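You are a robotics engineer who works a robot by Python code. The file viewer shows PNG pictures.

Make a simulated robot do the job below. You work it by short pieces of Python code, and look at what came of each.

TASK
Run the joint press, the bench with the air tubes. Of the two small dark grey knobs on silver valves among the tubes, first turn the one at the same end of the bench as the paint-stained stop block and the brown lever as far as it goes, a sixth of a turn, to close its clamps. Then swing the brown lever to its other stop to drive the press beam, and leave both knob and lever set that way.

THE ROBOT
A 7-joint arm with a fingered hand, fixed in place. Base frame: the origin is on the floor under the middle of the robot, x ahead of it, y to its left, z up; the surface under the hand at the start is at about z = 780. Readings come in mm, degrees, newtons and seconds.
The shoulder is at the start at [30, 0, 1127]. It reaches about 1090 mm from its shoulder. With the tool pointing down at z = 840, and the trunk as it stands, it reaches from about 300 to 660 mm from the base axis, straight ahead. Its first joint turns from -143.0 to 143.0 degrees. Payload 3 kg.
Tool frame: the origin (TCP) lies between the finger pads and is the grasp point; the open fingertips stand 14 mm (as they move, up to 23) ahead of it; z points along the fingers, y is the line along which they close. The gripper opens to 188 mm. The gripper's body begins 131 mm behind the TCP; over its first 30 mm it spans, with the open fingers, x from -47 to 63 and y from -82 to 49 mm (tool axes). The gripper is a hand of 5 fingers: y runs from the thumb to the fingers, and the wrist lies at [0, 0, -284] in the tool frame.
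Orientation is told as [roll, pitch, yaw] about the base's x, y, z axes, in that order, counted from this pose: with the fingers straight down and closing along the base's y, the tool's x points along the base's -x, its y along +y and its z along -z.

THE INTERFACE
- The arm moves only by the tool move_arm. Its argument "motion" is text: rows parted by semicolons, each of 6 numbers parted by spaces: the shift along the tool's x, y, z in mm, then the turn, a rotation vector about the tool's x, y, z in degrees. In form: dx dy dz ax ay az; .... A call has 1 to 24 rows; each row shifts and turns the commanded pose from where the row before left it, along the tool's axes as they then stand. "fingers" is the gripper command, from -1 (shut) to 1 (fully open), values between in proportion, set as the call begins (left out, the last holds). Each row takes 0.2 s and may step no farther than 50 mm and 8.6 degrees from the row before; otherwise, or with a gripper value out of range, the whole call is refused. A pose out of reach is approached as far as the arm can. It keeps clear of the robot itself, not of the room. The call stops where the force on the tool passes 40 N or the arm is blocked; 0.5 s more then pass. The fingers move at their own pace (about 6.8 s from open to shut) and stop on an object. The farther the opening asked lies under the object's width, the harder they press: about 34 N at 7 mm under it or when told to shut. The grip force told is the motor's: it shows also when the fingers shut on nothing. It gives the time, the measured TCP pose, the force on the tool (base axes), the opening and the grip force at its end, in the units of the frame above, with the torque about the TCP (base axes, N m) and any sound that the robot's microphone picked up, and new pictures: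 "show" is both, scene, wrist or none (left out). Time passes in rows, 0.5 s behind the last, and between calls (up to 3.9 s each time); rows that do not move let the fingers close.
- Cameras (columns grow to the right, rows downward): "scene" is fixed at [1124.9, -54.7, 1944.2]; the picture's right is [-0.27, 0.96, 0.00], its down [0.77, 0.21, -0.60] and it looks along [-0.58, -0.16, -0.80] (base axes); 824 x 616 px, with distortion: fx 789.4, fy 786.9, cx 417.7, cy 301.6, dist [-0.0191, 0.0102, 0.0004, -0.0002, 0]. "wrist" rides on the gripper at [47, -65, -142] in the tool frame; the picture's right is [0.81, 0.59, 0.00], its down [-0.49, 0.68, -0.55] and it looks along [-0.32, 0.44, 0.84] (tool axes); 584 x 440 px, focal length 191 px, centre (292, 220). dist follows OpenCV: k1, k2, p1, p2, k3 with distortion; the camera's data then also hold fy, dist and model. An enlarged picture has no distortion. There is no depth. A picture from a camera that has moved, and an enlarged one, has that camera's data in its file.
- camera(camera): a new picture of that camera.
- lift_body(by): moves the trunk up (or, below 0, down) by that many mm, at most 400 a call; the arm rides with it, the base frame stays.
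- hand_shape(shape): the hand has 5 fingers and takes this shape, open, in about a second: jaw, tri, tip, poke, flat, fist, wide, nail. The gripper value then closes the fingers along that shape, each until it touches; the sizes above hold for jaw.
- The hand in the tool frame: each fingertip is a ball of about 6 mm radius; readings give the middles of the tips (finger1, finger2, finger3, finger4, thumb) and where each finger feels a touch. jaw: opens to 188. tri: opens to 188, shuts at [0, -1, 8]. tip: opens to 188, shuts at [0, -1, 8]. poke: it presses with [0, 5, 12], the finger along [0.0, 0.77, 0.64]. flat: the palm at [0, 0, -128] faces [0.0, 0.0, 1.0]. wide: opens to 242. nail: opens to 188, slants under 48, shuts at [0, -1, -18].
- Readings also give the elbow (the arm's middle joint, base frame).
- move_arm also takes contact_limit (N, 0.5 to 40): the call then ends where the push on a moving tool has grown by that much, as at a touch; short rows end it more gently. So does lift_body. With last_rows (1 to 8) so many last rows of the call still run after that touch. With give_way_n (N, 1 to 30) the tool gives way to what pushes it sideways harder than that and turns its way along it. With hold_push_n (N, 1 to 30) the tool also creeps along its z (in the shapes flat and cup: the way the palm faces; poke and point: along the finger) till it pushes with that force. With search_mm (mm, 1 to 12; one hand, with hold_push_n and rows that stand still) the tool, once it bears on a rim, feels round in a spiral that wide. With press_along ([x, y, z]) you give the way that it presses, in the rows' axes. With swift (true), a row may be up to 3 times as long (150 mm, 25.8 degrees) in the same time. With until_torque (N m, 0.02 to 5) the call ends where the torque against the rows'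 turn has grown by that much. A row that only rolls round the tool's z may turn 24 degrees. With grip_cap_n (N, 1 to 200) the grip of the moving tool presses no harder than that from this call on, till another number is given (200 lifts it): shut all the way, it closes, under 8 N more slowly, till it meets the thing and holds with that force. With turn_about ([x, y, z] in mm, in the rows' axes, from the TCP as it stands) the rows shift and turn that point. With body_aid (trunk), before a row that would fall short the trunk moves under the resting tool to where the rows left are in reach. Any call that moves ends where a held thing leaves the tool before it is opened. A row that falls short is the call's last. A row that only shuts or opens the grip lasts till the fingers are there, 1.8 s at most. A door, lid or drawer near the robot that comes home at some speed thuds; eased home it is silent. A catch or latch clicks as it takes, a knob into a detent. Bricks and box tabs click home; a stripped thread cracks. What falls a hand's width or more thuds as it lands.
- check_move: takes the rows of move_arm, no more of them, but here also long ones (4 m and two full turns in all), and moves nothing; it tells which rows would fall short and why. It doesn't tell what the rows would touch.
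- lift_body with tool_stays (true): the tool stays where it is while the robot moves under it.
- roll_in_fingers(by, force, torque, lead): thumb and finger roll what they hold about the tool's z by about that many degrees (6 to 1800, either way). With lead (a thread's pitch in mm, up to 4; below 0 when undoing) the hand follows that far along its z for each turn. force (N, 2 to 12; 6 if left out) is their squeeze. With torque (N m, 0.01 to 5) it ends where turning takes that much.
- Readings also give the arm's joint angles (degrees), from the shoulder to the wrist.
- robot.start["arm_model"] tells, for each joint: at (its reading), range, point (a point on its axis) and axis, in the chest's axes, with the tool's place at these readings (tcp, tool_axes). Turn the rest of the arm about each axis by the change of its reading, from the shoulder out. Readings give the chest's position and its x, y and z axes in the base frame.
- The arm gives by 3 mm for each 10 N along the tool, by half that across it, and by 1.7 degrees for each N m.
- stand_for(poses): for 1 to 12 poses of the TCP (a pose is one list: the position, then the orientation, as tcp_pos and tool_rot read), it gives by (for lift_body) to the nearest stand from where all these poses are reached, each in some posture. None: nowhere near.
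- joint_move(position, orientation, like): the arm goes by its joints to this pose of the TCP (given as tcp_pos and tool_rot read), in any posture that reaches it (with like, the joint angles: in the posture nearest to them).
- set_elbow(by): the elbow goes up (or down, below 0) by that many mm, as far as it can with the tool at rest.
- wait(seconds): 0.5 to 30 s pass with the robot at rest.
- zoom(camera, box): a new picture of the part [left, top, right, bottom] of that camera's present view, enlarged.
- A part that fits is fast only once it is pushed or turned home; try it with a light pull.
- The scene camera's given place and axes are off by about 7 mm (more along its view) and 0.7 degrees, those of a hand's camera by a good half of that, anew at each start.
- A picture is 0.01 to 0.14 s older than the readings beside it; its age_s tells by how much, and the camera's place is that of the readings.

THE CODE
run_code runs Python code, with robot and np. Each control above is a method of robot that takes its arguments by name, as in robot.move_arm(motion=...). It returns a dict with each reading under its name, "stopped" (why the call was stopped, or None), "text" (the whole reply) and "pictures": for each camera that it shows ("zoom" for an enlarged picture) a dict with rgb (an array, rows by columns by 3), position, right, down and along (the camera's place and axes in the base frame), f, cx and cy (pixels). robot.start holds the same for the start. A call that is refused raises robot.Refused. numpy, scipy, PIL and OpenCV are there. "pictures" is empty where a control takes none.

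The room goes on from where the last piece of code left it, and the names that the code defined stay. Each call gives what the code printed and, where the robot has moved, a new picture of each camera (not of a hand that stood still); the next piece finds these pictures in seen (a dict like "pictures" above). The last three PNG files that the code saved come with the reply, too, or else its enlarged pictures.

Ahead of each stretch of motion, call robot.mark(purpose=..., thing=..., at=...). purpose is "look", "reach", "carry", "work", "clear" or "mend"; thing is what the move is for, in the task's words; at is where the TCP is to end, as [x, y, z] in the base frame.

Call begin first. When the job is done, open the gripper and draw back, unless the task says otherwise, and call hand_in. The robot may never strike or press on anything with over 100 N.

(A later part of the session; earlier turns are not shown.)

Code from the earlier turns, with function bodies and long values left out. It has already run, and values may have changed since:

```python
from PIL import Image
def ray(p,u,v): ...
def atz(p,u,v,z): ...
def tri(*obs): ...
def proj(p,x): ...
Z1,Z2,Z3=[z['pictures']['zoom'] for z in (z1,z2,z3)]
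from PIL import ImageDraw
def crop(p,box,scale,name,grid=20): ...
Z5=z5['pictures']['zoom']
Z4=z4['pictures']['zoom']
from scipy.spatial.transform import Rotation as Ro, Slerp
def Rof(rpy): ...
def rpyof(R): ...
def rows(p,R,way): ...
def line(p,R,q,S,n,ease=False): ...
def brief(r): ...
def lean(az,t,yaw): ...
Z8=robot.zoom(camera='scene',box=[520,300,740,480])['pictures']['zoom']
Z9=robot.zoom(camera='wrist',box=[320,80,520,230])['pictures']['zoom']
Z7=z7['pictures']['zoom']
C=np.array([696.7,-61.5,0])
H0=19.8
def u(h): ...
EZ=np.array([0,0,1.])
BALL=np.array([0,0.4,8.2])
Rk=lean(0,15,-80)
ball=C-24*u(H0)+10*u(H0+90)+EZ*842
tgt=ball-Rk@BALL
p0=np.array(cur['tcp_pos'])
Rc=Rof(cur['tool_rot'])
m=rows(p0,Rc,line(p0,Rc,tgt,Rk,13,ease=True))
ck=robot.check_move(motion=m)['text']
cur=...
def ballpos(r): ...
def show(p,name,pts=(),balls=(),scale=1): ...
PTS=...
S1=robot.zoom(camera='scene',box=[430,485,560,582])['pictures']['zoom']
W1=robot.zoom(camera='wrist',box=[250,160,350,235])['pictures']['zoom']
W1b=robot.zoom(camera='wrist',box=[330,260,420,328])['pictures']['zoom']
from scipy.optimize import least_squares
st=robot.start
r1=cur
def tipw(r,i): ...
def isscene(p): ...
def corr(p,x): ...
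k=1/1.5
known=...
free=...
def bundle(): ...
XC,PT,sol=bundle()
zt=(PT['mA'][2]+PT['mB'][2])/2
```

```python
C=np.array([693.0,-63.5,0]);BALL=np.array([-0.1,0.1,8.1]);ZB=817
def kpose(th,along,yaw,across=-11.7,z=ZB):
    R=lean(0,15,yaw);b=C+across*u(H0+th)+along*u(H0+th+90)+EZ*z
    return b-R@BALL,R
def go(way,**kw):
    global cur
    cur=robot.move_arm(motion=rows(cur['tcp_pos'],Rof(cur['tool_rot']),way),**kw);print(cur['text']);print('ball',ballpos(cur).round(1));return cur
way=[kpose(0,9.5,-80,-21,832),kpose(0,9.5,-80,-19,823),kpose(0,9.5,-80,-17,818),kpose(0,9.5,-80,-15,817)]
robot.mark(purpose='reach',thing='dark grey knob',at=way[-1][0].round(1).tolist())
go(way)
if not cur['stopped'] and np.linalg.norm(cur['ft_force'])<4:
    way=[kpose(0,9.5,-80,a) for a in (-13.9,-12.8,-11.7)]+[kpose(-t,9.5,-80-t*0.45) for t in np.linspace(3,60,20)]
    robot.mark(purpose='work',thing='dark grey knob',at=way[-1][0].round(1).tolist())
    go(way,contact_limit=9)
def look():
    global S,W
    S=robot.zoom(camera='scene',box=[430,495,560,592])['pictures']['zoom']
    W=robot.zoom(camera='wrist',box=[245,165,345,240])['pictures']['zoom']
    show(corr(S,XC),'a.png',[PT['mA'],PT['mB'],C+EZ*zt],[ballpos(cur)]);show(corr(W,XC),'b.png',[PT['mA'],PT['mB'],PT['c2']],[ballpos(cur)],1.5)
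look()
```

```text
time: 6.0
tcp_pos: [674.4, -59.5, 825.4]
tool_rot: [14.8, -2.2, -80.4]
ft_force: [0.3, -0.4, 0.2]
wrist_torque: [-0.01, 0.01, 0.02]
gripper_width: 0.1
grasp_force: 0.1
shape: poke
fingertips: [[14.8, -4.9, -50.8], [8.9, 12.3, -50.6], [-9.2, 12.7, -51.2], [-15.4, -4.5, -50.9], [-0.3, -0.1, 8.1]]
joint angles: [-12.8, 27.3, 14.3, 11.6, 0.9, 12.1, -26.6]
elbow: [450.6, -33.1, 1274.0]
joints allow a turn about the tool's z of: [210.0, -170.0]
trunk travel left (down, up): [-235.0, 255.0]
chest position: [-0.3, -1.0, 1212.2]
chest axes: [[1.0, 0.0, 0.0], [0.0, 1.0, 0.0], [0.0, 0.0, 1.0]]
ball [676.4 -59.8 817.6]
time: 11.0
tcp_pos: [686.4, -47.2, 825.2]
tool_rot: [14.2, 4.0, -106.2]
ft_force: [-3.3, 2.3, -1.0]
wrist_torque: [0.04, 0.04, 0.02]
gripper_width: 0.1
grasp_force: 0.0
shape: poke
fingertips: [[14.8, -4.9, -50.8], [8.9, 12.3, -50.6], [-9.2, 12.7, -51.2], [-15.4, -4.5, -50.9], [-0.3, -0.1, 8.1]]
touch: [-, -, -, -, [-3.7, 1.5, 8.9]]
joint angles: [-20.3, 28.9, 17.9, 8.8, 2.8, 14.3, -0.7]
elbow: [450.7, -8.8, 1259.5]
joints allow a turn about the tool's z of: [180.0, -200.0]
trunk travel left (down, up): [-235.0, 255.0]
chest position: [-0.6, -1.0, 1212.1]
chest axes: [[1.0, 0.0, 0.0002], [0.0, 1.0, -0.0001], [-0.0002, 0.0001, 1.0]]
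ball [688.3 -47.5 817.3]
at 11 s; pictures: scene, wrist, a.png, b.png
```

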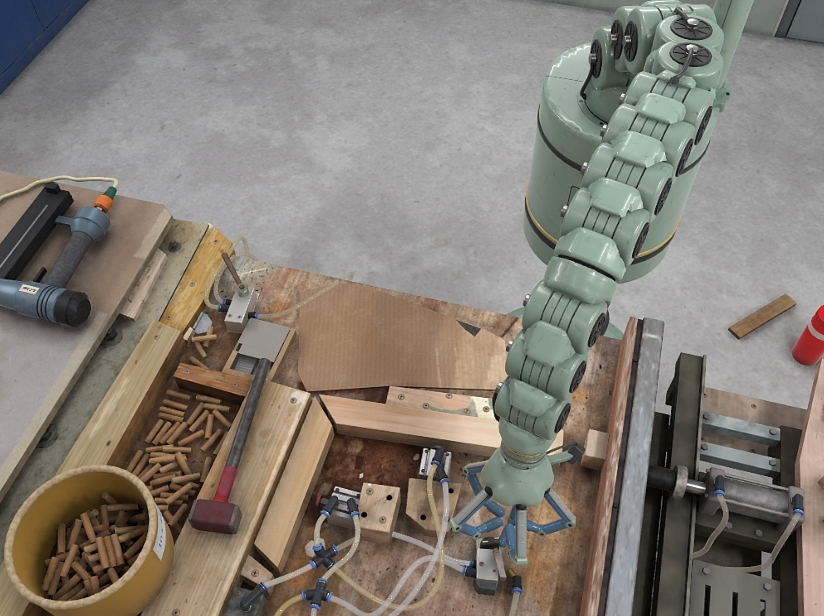

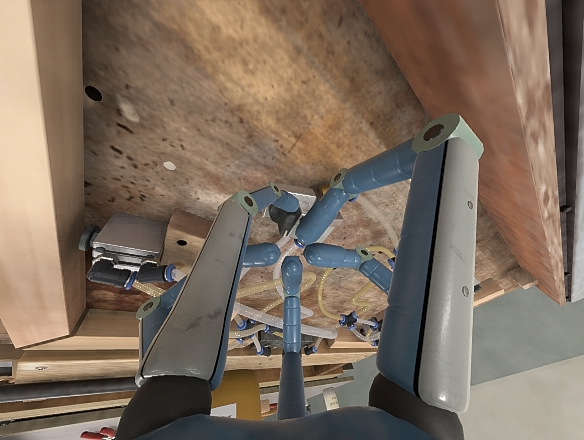

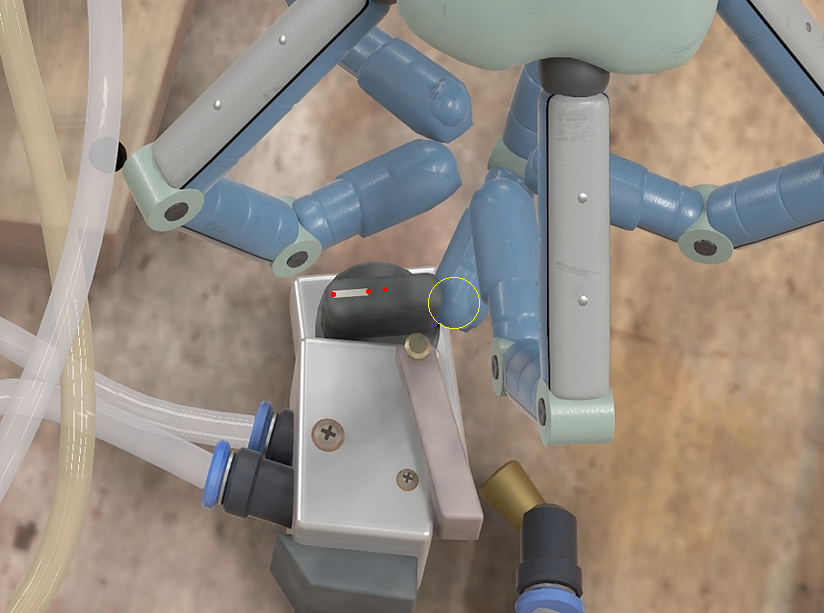

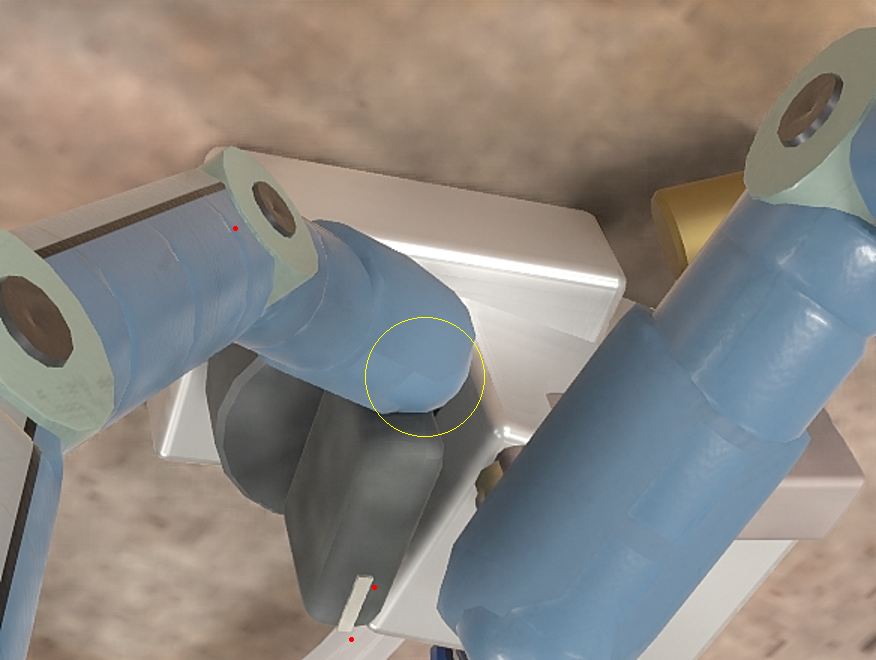

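```python
Sc=corr(S,XC);Z4c=corr(Z4,XC);Z5c=corr(Z5,XC)
def poly(P,n=30): 
    P=np.array(P,float);return np.concatenate([np.linspace(P[i],P[i+1],n) for i in range(len(P)-1)])
wt=poly([(466,52),(450,74),(432,102),(415,128),(395,150),(370,165)])
for a,b in [(425,280),(427,330),(421,385),(410,440),(392,480)]:
    best=min((tri((Z5c,a,b),(Z4c,c,d)) for c,d in wt),key=lambda t:t[1][0]);print('white',best)
yt=poly([(466,12),(445,28),(430,55),(421,90),(417,120),(408,145),(388,160)])
for a,b in [(390,235),(386,280),(397,340),(410,400),(416,460),(415,510)]:
    best=min((tri((Z5c,a,b),(Z4c,c,d)) for c,d in yt),key=lambda t:t[1][0]);print('yellow',best)
# knuckle of finger 1 in the tool frame
kn=tri((corr(seen['scene'],XC),573,521),(corr(seen['wrist'],XC),448,137));print(kn,Rof(cur['tool_rot']).T@(kn[0]-cur['tcp_pos']))
kn=tri((Sc,706,225),(corr(W,XC),830/1.5,120/1.5));print(kn,Rof(cur['tool_rot']).T@(kn[0]-cur['tcp_pos']))
```

```text
white (array([ 643.5, -145.2,  854.5]), [0.0, 0.0])
white (array([ 678.5, -135.6,  869.6]), [0.0, 0.0])
white (array([ 704.4, -132. ,  854.9]), [0.0, 0.0])
white (array([ 724.1, -132.3,  821.5]), [0.0, 0.0])
white (array([ 725.5, -141.3,  751.6]), [0.0, 0.0])
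yellow (array([ 614.1, -173.6,  837.3]), [0.0, 0.0])
yellow (array([ 648.1, -167.1,  851.2]), [0.0, 0.0])
yellow (array([ 680.5, -151.9,  849.2]), [0.1, 0.1])
yellow (array([ 708.6, -136.8,  839.8]), [0.0, 0.0])
yellow (array([ 745.5, -124.1,  854.4]), [0.0, 0.0])
yellow (array([ 757.2, -121.9,  808.9]), [1.3, 1.3])
(array([661.2,  39.5, 896. ]), [0.6, 0.6]) [ 80.97996015 -30.88837517 -75.1846017 ]
(array([671. ,   3.3, 858.5]), [0.3, 0.3]) [ 46.41359367 -20.60270481 -36.29885504]
at 11 s; pictures: none, as the robot has not moved
```

```python
way=[kpose(0,19,-101,-6),kpose(0,17,-94,-13),kpose(0,11,-86,-17),kpose(0,4,-78,-18),kpose(0,-3,-70,-18),kpose(0,-7.5,-63,-17),kpose(0,-8.5,-60,-14.5)]
robot.mark(purpose='reach',thing='dark grey knob',at=way[-1][0].round(1).tolist())
go(way)
if not cur['stopped'] and np.linalg.norm(cur['ft_force'])<4:
    way=[kpose(0,-8.5,-60,a) for a in (-13.1,-11.7)]+[kpose(t,-8.5,-60+t*0.7) for t in np.linspace(4,24,6)]
    robot.mark(purpose='work',thing='dark grey knob',at=kpose(60,-8.5,-18)[0].round(1).tolist())
    go(way,contact_limit=12)
look()
```

```text
time: 12.8
tcp_pos: [680.1, -76.2, 826.3]
tool_rot: [13.3, -8.0, -61.1]
ft_force: [-4.3, 3.3, 2.7]
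wrist_torque: [-0.36, -0.23, -0.24]
gripper_width: 0.1
grasp_force: 0.0
shape: poke
fingertips: [[14.8, -4.9, -50.8], [8.9, 12.3, -50.6], [-9.2, 12.7, -51.2], [-13.4, -3.9, -52.2], [0.0, 1.1, 6.9]]
touch: [-, -, -, [-55.9, -18.2, -43.4], -]
joint angles: [-5.9, 27.4, 10.0, 11.7, 1.4, 11.8, -45.1]
elbow: [452.7, -40.6, 1275.5]
joints allow a turn about the tool's z of: [230.0, -150.0]
trunk travel left (down, up): [-235.0, 255.0]
chest position: [-0.8, -0.9, 1212.2]
chest axes: [[1.0, 0.0, 0.0004], [0.0, 1.0, -0.0002], [-0.0004, 0.0002, 1.0]]
ball [682.9 -75.7 819.9]
at 13 s; pictures: scene, wrist, a.png, b.png
```

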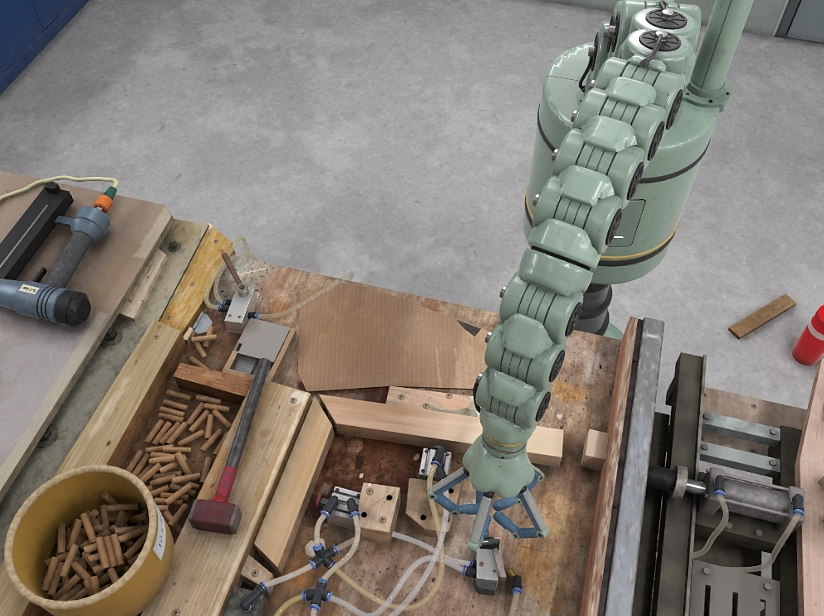

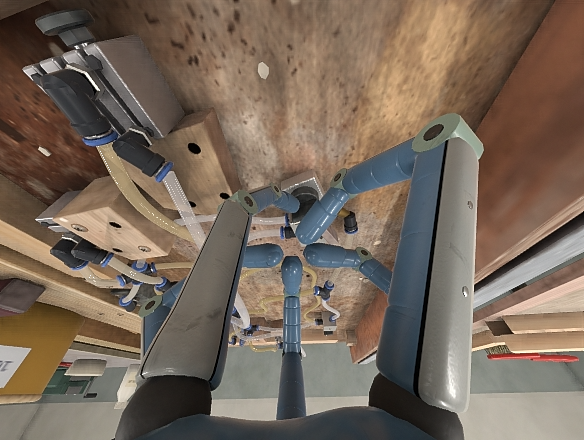

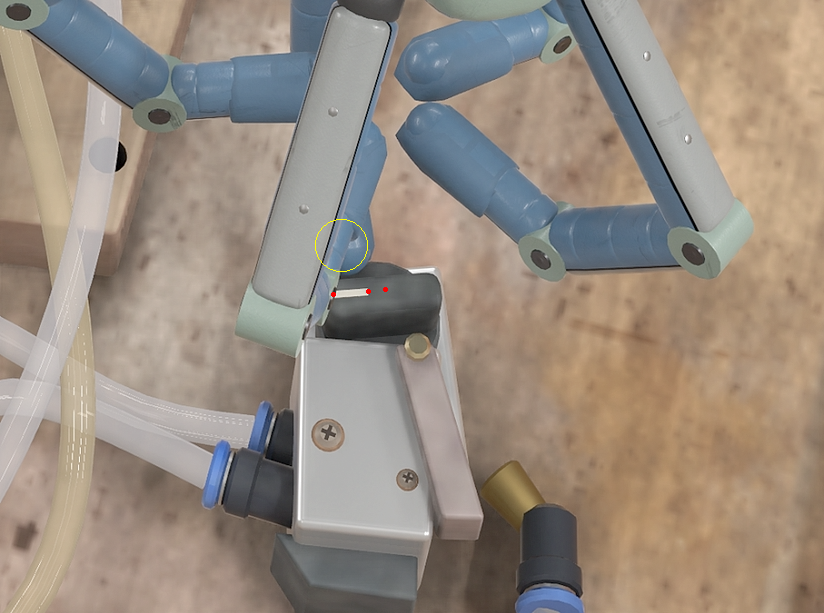

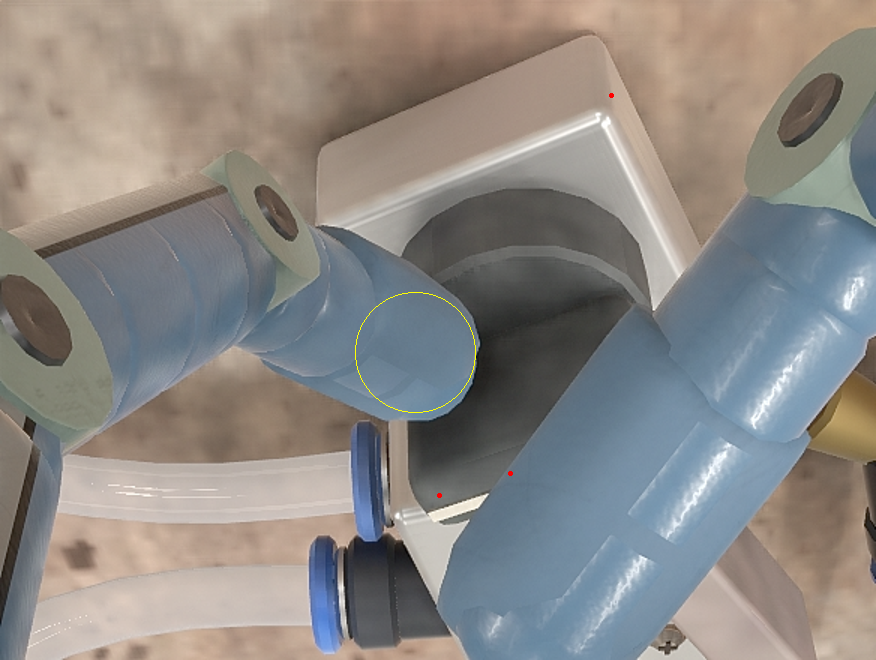

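```python
Rn=Rof(cur['tool_rot']);print('touch',cur['tcp_pos']+Rn@np.array([-55.9,-18.2,-43.4]))
Wf=corr(seen['wrist'],XC)
wt=poly([(166,173),(175,190),(186,212),(197,236),(203,250)])
TW=[]
for a,b in [(424,266),(425,280),(427,305),(427,330),(424,360),(421,385)]:
    best=min((tri((Z5c,a,b),(Wf,c,d)) for c,d in wt),key=lambda t:t[1][0]);print('white',best);TW.append(best[0])
yt=poly([(102,143),(110,162),(124,185),(145,208),(170,227),(193,238)])
TY=[]
for a,b in [(398,218),(390,235),(386,280),(397,340),(410,400)]:
    best=min((tri((Z5c,a,b),(Wf,c,d)) for c,d in yt),key=lambda t:t[1][0]);print('yellow',best);TY.append(best[0])
Wt=robot.zoom(camera='wrist',box=[80,120,300,340])['pictures']['zoom']
```

```text
touch [ 680.04651839 -133.41125739  871.75854339]
white (array([ 628.7, -149.2,  839.6]), [0.0, 0.0])
white (array([ 640.1, -145.8,  846.7]), [0.0, 0.0])
white (array([ 660.4, -139.9,  860.7]), [0.1, 0.1])
white (array([ 675.5, -137.8,  865.1]), [2.2, 2.2])
white (array([ 687.2, -140.1,  857.3]), [7.1, 7.1])
white (array([ 697.2, -142. ,  851.2]), [11.0, 11.0])
yellow (array([ 604.3, -171.1,  840.5]), [0.6, 0.6])
yellow (array([ 617. , -172.9,  843.6]), [0.0, 0.0])
yellow (array([ 648.3, -167. ,  851.6]), [0.1, 0.1])
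yellow (array([ 680. , -153.2,  850.3]), [1.5, 1.5])
yellow (array([ 698.9, -150.6,  837.2]), [15.7, 15.7])
at 13 s; pictures: 058_zoom.png
```

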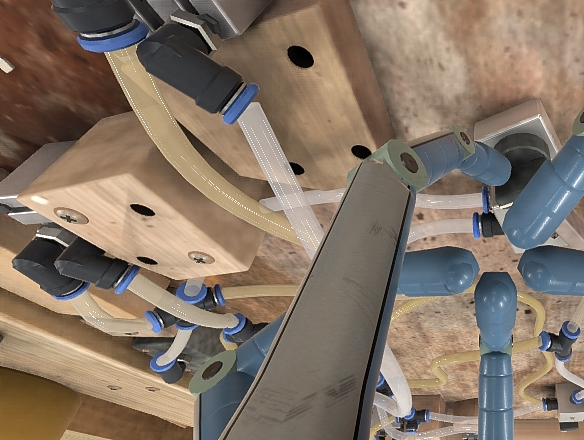

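```python
tube=poly([TW[0],TW[1],TW[2],[679,-136,869]]+[atz(Z5c,a,b,z) for a,b,z in [(424,360,872),(421,385,872),(410,440,870),(392,480,865)]],10)
def handpts():
    P=[]
    for dx,dy in [(.95,-.31),(.59,.81),(-.59,.81),(-.95,-.31)]:
        P.append(poly([(dx*r,dy*r,z) for r,z in [(15.5,-51),(50,-36),(86,-75),(35,-150)]],10))
    P.append(poly([(0,0,8),(0,-28,-15),(0,-45,-63),(0,-35,-150)],10))
    return np.concatenate(P)
HP=handpts()
def clear(p,R):
    X=p+HP@R.T
    return round(np.linalg.norm(X[:,None]-tube[None],axis=2).min()-11.5,1)
print('now',clear(np.array(cur['tcp_pos']),Rn))
def kpose(th,along,yaw,across=-11.7,z=ZB,az=0,t=15):
    R=lean(az,t,yaw);b=C+across*u(H0+th)+along*u(H0+th+90)+EZ*z
    return b-R@BALL,R
for az,t in [(0,15),(-30,17),(-45,18),(-45,22),(-60,18),(-60,22),(-60,26),(-70,22)]:
    for y0,y1 in [(-60,-18),(-62,-35),(-60,-60)]:
        ws=[kpose(th,-8.5,y0+(y1-y0)*th/60,az=az,t=t) for th in (0,15,30,45,60,75)]
        print(az,t,y0,y1,[float(clear(*w)) for w in ws], robot.check_move(motion=rows(cur['tcp_pos'],Rn,ws))['text'][:22] if y1==-35 else '')
```

```text
now -6.6
0 15 -60 -18 [-8.1, -8.8, -5.5, 0.9, 9.5, 8.7] 
0 15 -62 -35 [-8.2, -9.8, -9.2, -6.9, -2.2, 3.7] every row is in reach

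0 15 -60 -60 [-8.1, -10.2, -10.4, -10.2, -10.3, -10.0] 
-30 17 -60 -18 [3.1, 2.4, 5.3, 11.2, 19.2, 18.3] 
-30 17 -62 -35 [3.0, 1.4, 1.8, 3.9, 8.3, 14.2] every row is in reach

-30 17 -60 -60 [3.1, 1.0, -0.4, -1.2, -1.0, 0.3] 
-45 18 -60 -18 [8.3, 7.4, 9.8, 15.5, 23.3, 22.6] 
-45 18 -62 -35 [8.2, 6.3, 6.5, 8.6, 12.9, 18.5] every row is in reach

-45 18 -60 -60 [8.3, 6.0, 4.4, 3.8, 4.5, 5.8] 
-45 22 -60 -18 [12.4, 11.4, 13.9, 19.3, 26.7, 25.8] 
-45 22 -62 -35 [12.3, 10.5, 10.6, 12.6, 16.7, 22.3] every row is in reach

-45 22 -60 -60 [12.4, 10.0, 8.5, 7.8, 8.3, 9.8] 
-60 18 -60 -18 [10.9, 10.1, 12.4, 17.8, 25.4, 24.9] 
-60 18 -62 -35 [10.9, 8.9, 9.2, 11.3, 15.4, 20.9] every row is in reach

-60 18 -60 -60 [10.9, 8.6, 7.1, 6.8, 7.5, 9.0] 
-60 22 -60 -18 [15.6, 14.8, 16.9, 22.3, 29.4, 28.5] 
-60 22 -62 -35 [15.6, 13.6, 13.9, 15.9, 19.9, 25.3] every row is in reach

-60 22 -60 -60 [15.6, 13.3, 11.8, 11.4, 12.1, 13.6] 
-60 26 -60 -18 [20.4, 19.5, 21.3, 26.3, 32.7, 31.9] 
-60 26 -62 -35 [20.3, 18.4, 18.5, 20.2, 24.1, 29.3] every row is in reach

-60 26 -60 -60 [20.4, 18.1, 16.5, 16.0, 16.7, 18.2] 
-70 22 -60 -18 [16.7, 15.9, 18.1, 23.2, 30.3, 29.6] 
-70 22 -62 -35 [16.8, 14.9, 15.0, 17.1, 20.9, 26.2] every row is in reach

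-70 22 -60 -60 [16.7, 14.4, 13.2, 12.9, 13.6, 15.1]
at 13 s; pictures: scene, wrist
```

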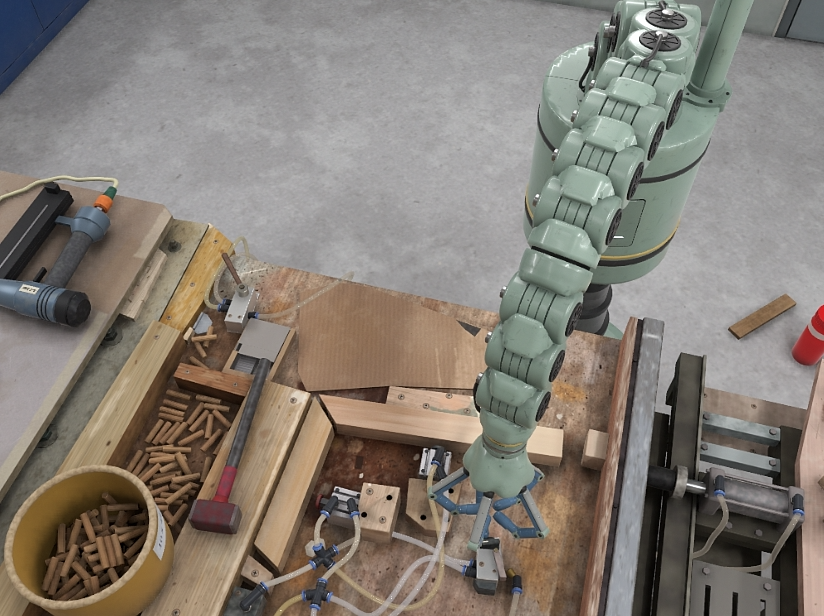

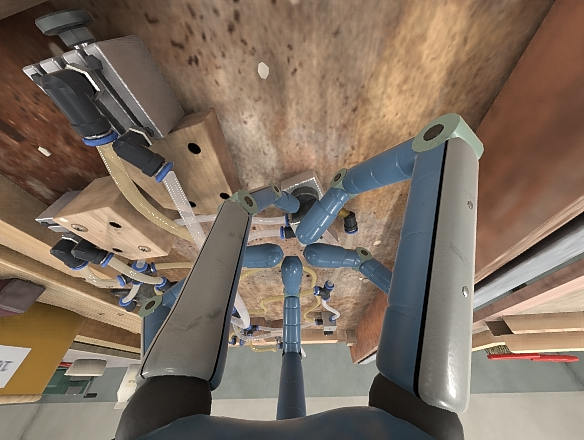

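```python
LK=dict(az=-50,t=21)
p1,R1=kpose(0,-8.5,-60,-14,**LK)
robot.mark(purpose='mend',thing='dark grey knob',at=p1.round(1).tolist())
go(line(cur['tcp_pos'],Rof(cur['tool_rot']),p1,R1,4))
if not cur['stopped'] and np.linalg.norm(cur['ft_force'])<4:
    way=[kpose(0,-8.5,-60,a,**LK) for a in (-12.8,-11.7)]+[kpose(t,-8.5,-60+t*0.7,**LK) for t in np.linspace(4,24,6)]
    robot.mark(purpose='work',thing='dark grey knob',at=kpose(60,-8.5,-18,**LK)[0].round(1).tolist())
    go(way,contact_limit=12)
look()
```

```text
time: 14.3
tcp_pos: [681.4, -74.6, 823.1]
tool_rot: [3.7, -20.3, -60.2]
ft_force: [0.0, -0.3, 0.4]
wrist_torque: [0.04, -0.01, 0.02]
gripper_width: 0.1
grasp_force: 0.1
shape: poke
fingertips: [[14.8, -4.9, -50.8], [8.9, 12.3, -50.6], [-9.2, 12.7, -51.2], [-15.6, -4.9, -49.8], [0.2, -0.3, 7.6]]
joint angles: [-21.1, 29.0, 13.9, 9.3, -22.8, 14.1, -22.1]
elbow: [453.9, 35.6, 1255.6]
joints allow a turn about the tool's z of: [210.0, -160.0]
trunk travel left (down, up): [-235.0, 255.0]
chest position: [-0.6, -0.8, 1207.7]
chest axes: [[1.0, 0.0001, 0.0], [-0.0001, 1.0, -0.0001], [0.0, 0.0001, 1.0]]
ball [682.8 -76.6 815.9]
time: 16.5
tcp_pos: [687.4, -76.8, 824.9]
tool_rot: [-2.5, -20.7, -42.8]
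ft_force: [-0.6, -0.2, -0.4]
wrist_torque: [0.0, 0.03, 0.0]
gripper_width: 0.1
grasp_force: 0.0
shape: poke
fingertips: [[14.8, -4.9, -50.8], [8.9, 12.3, -50.6], [-9.2, 12.7, -51.2], [-15.6, -4.9, -49.8], [-0.2, -1.4, 7.7]]
touch: [-, -, -, -, [-2.4, 4.4, 9.0]]
joint angles: [-15.2, 28.9, 9.6, 9.6, -23.9, 14.2, -34.9]
elbow: [465.2, 28.8, 1254.1]
joints allow a turn about the tool's z of: [220.0, -150.0]
trunk travel left (down, up): [-235.0, 255.0]
chest position: [-0.6, -1.0, 1207.7]
chest axes: [[1.0, 0.0, 0.0], [0.0, 1.0, 0.0], [0.0, 0.0, 1.0]]
ball [688.3 -80.  817.8]
at 16 s; pictures: scene, wrist, a.png, b.png
```

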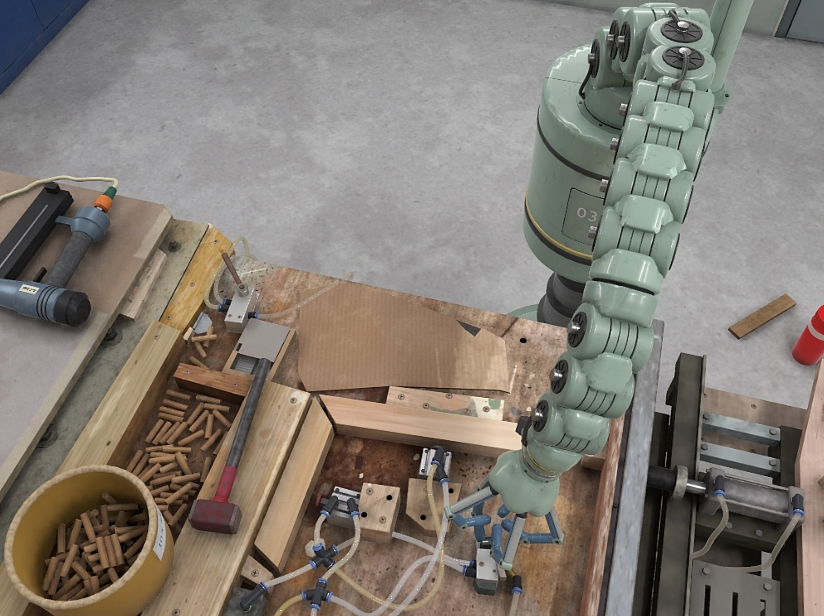

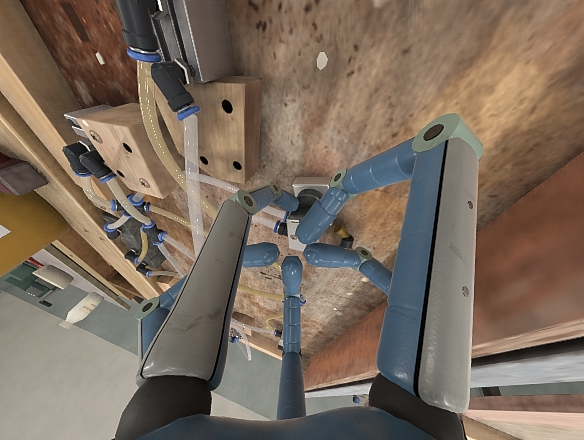

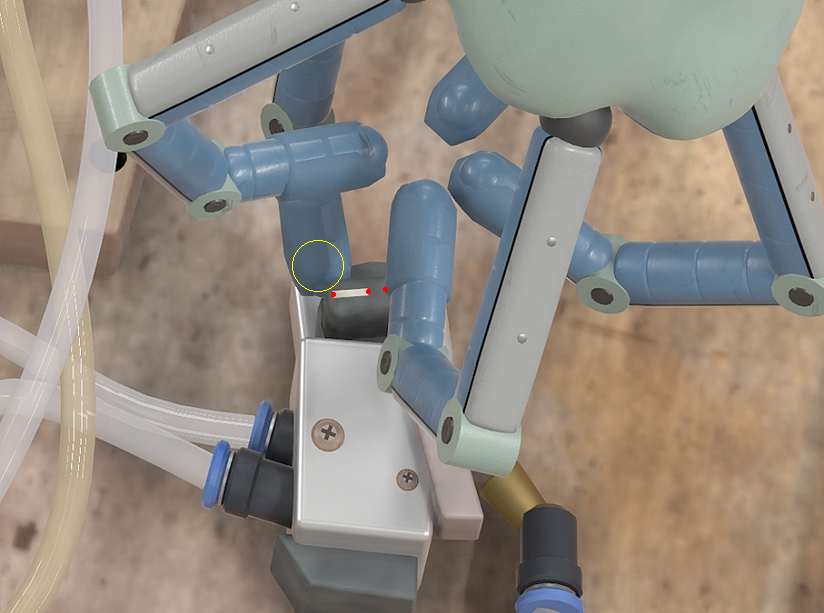

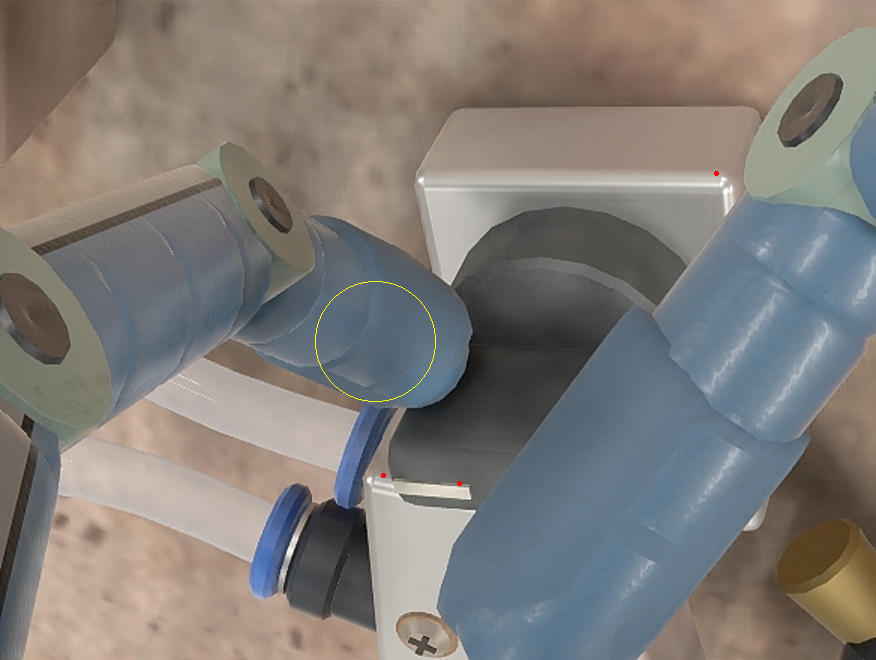

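```python
CMD=(np.array(cur['tcp_pos']),Rof(cur['tool_rot']))
def kf(b): d=b-C; return np.array([d@u(H0),d@u(H0+90),b[2]]).round(1)
def go(way,**kw):
    global cur,CMD
    cur=robot.move_arm(motion=rows(*CMD,way),**kw)
    CMD=(np.array(cur['tcp_pos']),Rof(cur['tool_rot'])) if cur['stopped'] else way[-1]
    print('\n'.join(l for l in cur['text'].split('\n') if not l.startswith(('chest','trunk','elbow','shape','gripper_w','grasp_f','joints allow'))));print('ball',ballpos(cur).round(1),kf(ballpos(cur)));return cur
way=[kpose(0,-11.5,-46,-11,**LK),kpose(0,-9.5,-49,-11,**LK)]+[kpose(0,-9.3,-50,a,**LK) for a in np.arange(-10,-5.1,0.8)]
robot.mark(purpose='work',thing='dark grey knob',at=way[-1][0].round(1).tolist())
go(way,contact_limit=10)
look()
```

```text
time: 18.8
tcp_pos: [689.3, -72.4, 824.6]
tool_rot: [-0.3, -21.0, -50.3]
ft_force: [-5.2, -0.3, 0.5]
wrist_torque: [-0.04, 0.03, -0.02]
fingertips: [[14.8, -4.9, -50.8], [8.9, 12.3, -50.6], [-9.2, 12.7, -51.2], [-15.6, -4.9, -49.8], [0.2, -2.1, 8.4]]
touch: [-, -, -, -, [-0.6, 1.7, 9.7]]
joint angles: [-17.5, 29.3, 10.8, 8.9, -23.2, 14.7, -28.9]
ball [689.5 -75.9 816.7] [ -7.6 -10.5 816.7]
at 19 s; pictures: scene, wrist, a.png, b.png
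```

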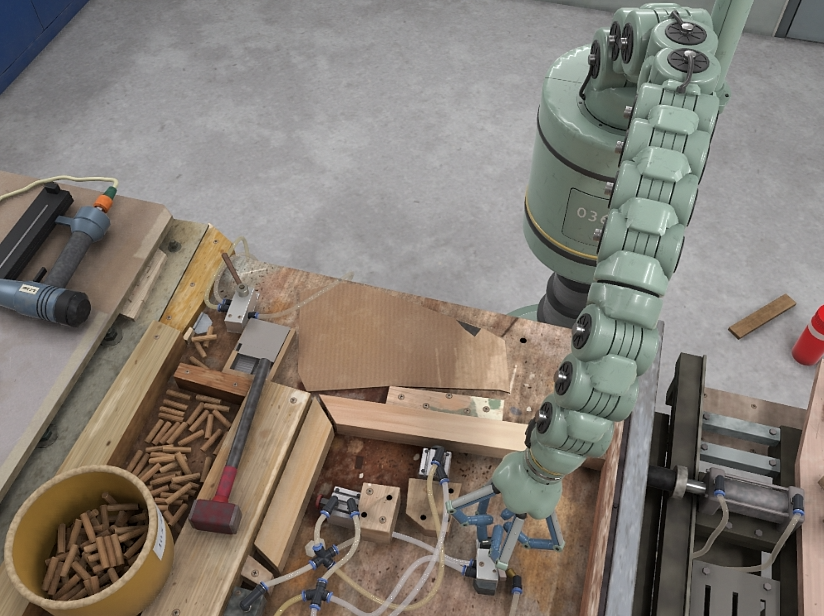

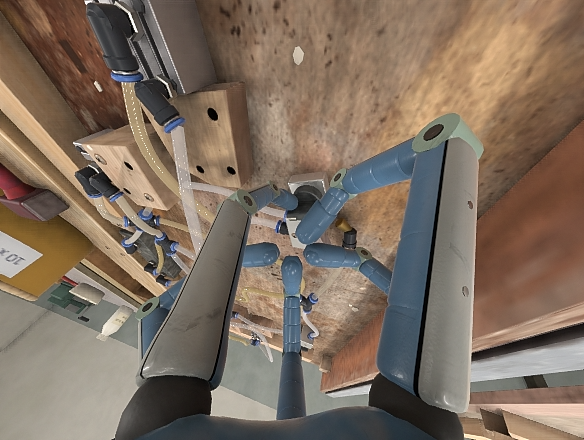

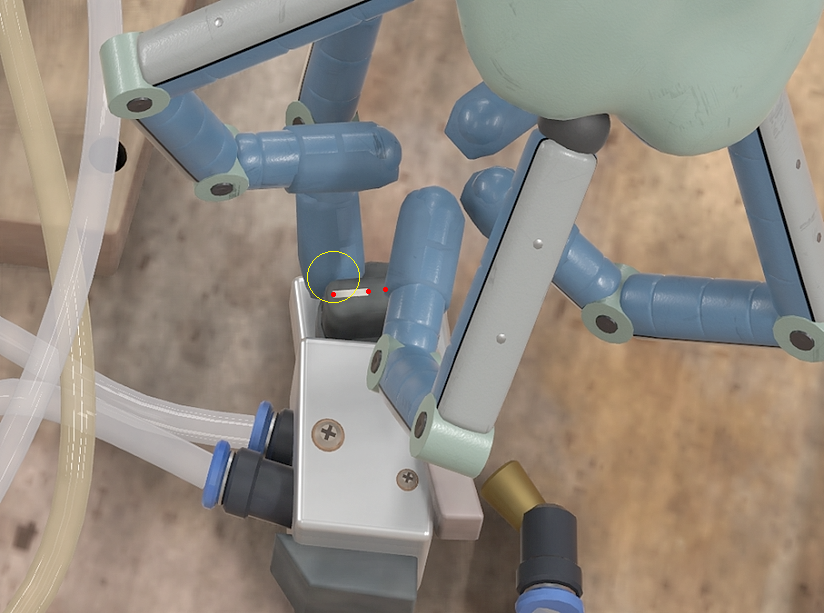

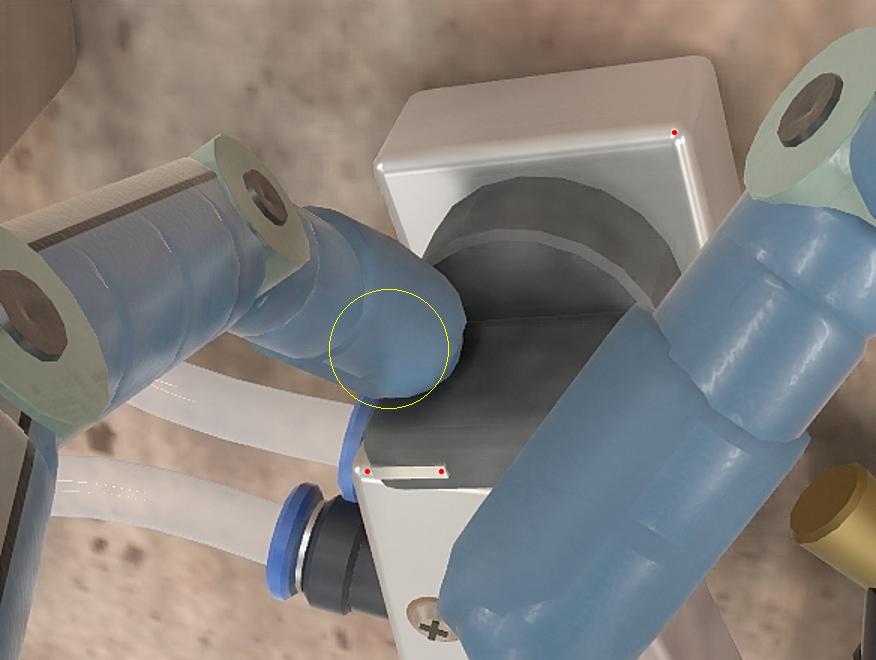

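```python
def markangle(p):
    q=corr(p,XC);g=p['rgb'].astype(float).mean(2)
    from scipy import ndimage as ni
    lab,n=ni.label(g>170);out=[]
    for i in range(1,n+1):
        v,uu=np.nonzero(lab==i)
        if 60<len(v)<900:
            X=np.array([atz(q,a,b,zt)[:2] for a,b in zip(uu,v)]);c=X.mean(0)
            if np.linalg.norm(c-C[:2])<12:
                w,V=np.linalg.eigh(np.cov((X-c).T));d=V[:,1]*np.sign(V[:,1]@(c-C[:2]))
                out.append((c.round(2).tolist(),round(float(np.degrees(np.arctan2(d[1],d[0]))),1),len(v)))
    return out
print('start',markangle(Z1),markangle(S1),'now',markangle(S))
way=[kpose(0,-9.3,-50,a,**LK) for a in np.arange(-4.6,-1.9,0.6)]
go(way,contact_limit=7)
look();print(markangle(S))
```

```text
start [([686.2, -55.72], 101.9, 164), ([695.9, -71.07], -70.7, 279)] [([686.17, -56.17], 107.3, 111), ([695.9, -71.12], -69.8, 231)] now [([695.66, -70.49], -71.2, 183)]
time: 20.4
tcp_pos: [689.5, -72.3, 823.5]
tool_rot: [-0.4, -20.9, -50.3]
ft_force: [-9.9, -2.7, 2.4]
wrist_torque: [-0.04, 0.1, -0.03]
fingertips: [[14.8, -4.9, -50.8], [8.9, 12.3, -50.6], [-9.2, 12.7, -51.2], [-15.6, -4.9, -49.8], [0.2, -2.2, 8.5]]
touch: [-, -, -, -, [-0.9, 1.4, 9.3]]
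joint angles: [-17.1, 29.5, 10.5, 8.5, -22.5, 15.1, -29.2]
ball [689.6 -75.9 815.5] [ -7.4 -10.5 815.5]
[([695.48, -70.05], -72.6, 153)]
at 20 s; pictures: scene, wrist, a.png, b.png
```

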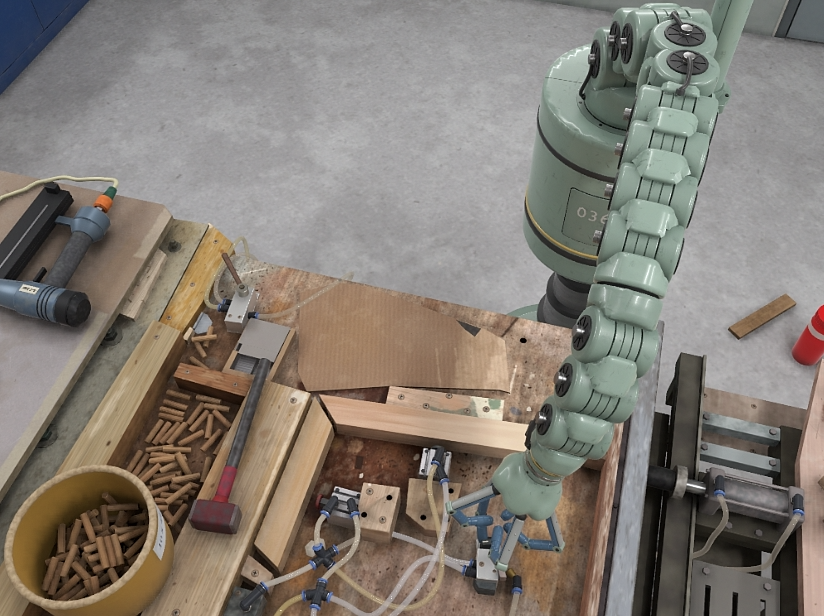

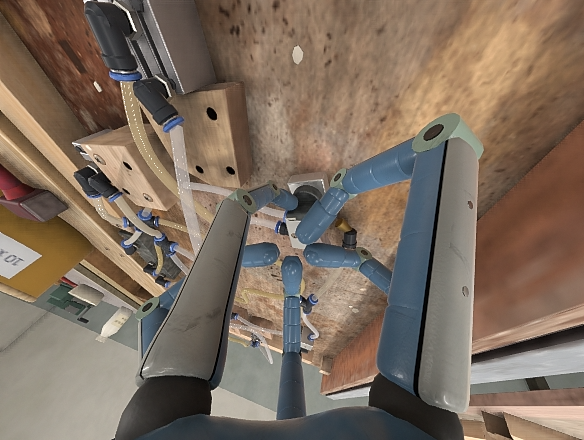

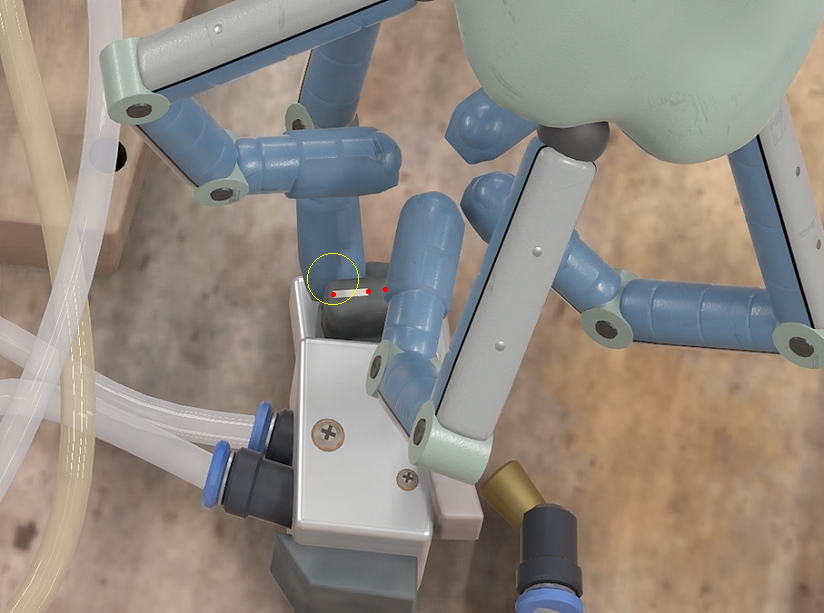

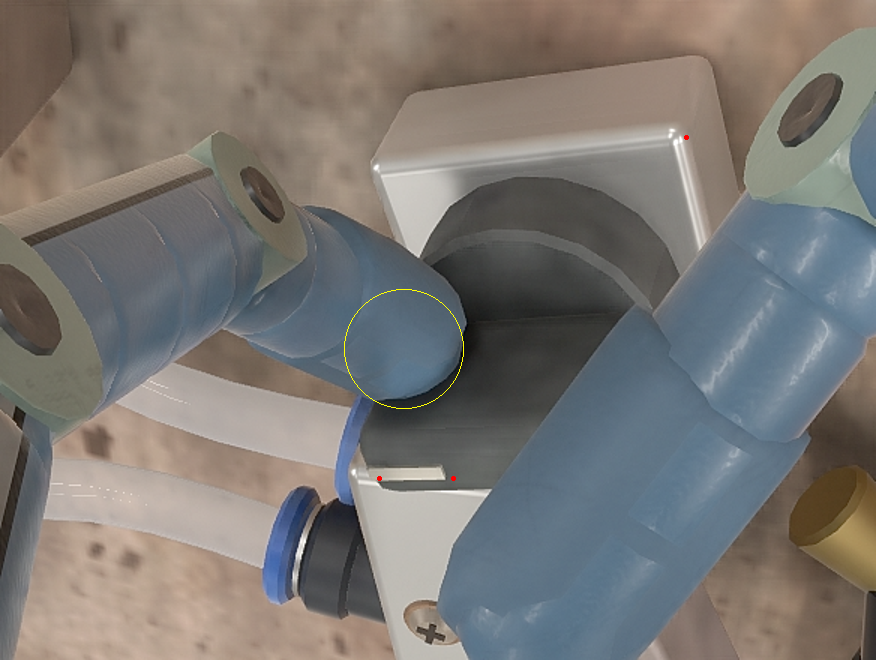

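```python
way=[kpose(0,-9,-51,-10,**LK),kpose(0,-4,-54,-13.5,**LK),kpose(0,4,-58,-13.5,**LK),kpose(0,9,-61,-12.5,**LK),kpose(0,9.7,-62,-10.5,**LK)]+[kpose(0,9.7,-62,a,**LK) for a in np.arange(-9.5,-2.4,1.0)]
robot.mark(purpose='work',thing='dark grey knob',at=way[-1][0].round(1).tolist())
go(way)
look();print(markangle(S))
```

```text
time: 23.5
tcp_pos: [684.1, -54.7, 824.6]
tool_rot: [4.2, -20.5, -63.0]
ft_force: [-6.7, -2.0, 2.8]
wrist_torque: [-0.02, 0.05, 0.01]
fingertips: [[14.8, -4.9, -50.8], [8.9, 12.3, -50.6], [-9.2, 12.7, -51.2], [-15.6, -4.9, -49.8], [0.2, -2.2, 8.5]]
touch: [-, -, -, -, [-0.1, 2.2, 9.2]]
joint angles: [-23.4, 29.3, 13.6, 8.8, -23.5, 14.9, -16.5]
ball [684.  -57.9 816.4] [ -6.6   8.3 816.4]
[([692.21, -73.01], -103.9, 73)]
at 24 s; pictures: scene, wrist, a.png, b.png
```

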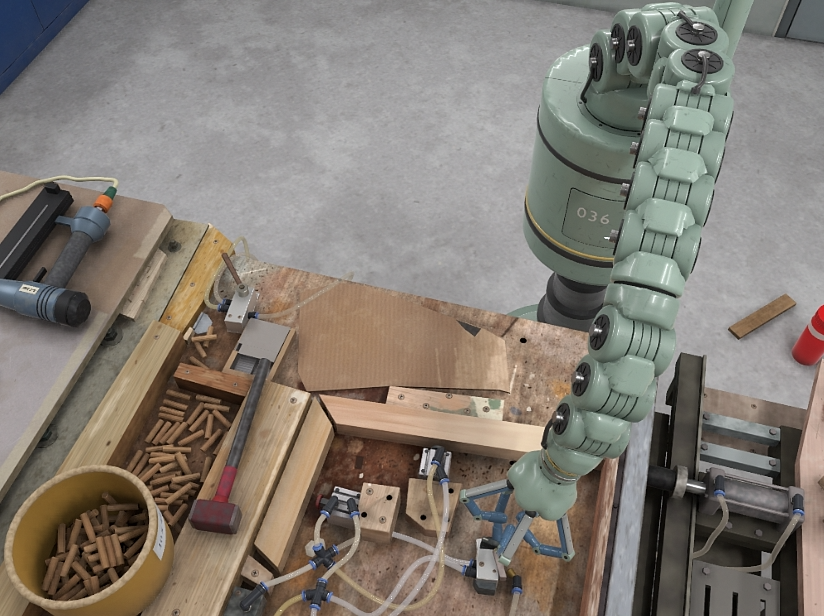

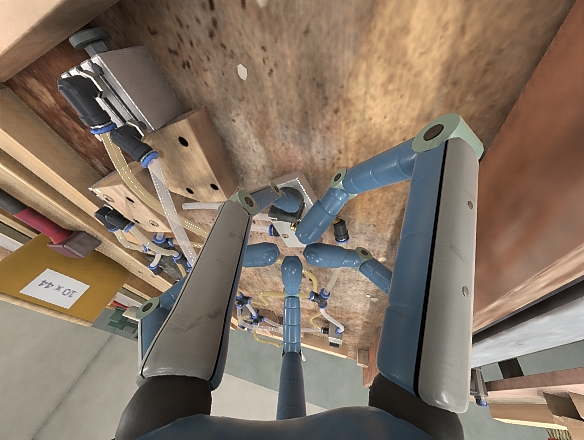

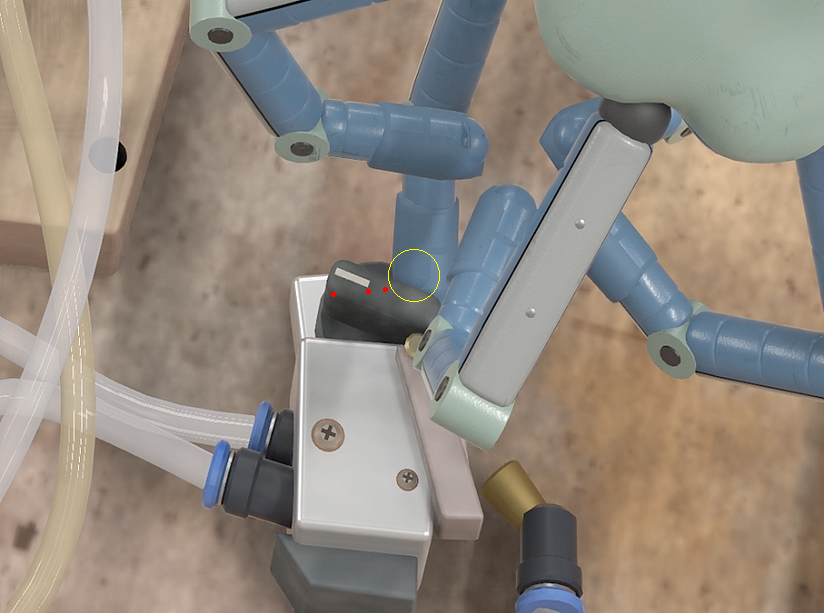

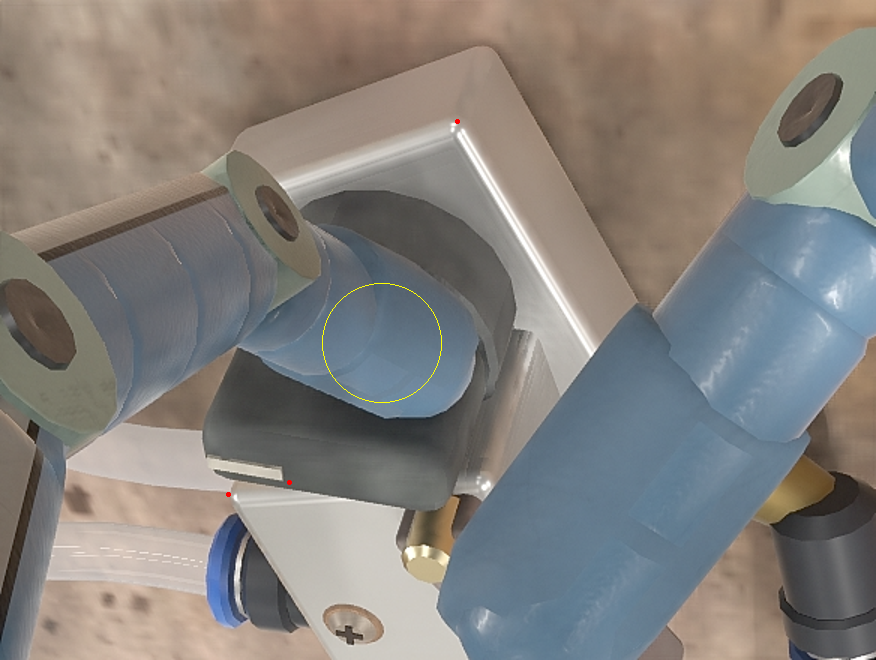

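```python
way=[kpose(-30,8.5,-65,-9,**LK),kpose(-30,9.7,-68,-9,**LK),kpose(-31,9.7,-71,-7.5,**LK)]+[kpose(-t,9.5,-71-(t-31)*0.7,-6.5,**LK) for t in np.linspace(34,60,8)]+[kpose(-60,9.5,-91.3,a,**LK) for a in (-5.5,-4.5)]
robot.mark(purpose='work',thing='dark grey knob',at=way[-1][0].round(1).tolist())
go(way)
look();print(markangle(S))
```

```text
time: 26.9
tcp_pos: [692.7, -47.1, 823.2]
tool_rot: [14.1, -15.7, -93.3]
ft_force: [-5.2, 5.6, 2.2]
wrist_torque: [0.06, 0.03, -0.04]
fingertips: [[14.8, -4.9, -50.8], [8.9, 12.3, -50.6], [-9.2, 12.7, -51.2], [-15.6, -4.9, -49.8], [0.0, -1.3, 7.6]]
touch: [-, -, -, -, [-4.1, 0.4, 13.9]]
joint angles: [-31.7, 31.9, 18.4, 5.0, -14.6, 17.1, 4.6]
heard: click
ball [693.2 -49.2 815.8] [  5.   13.4 815.8]
[]
at 27 s; pictures: scene, wrist, a.png, b.png
```

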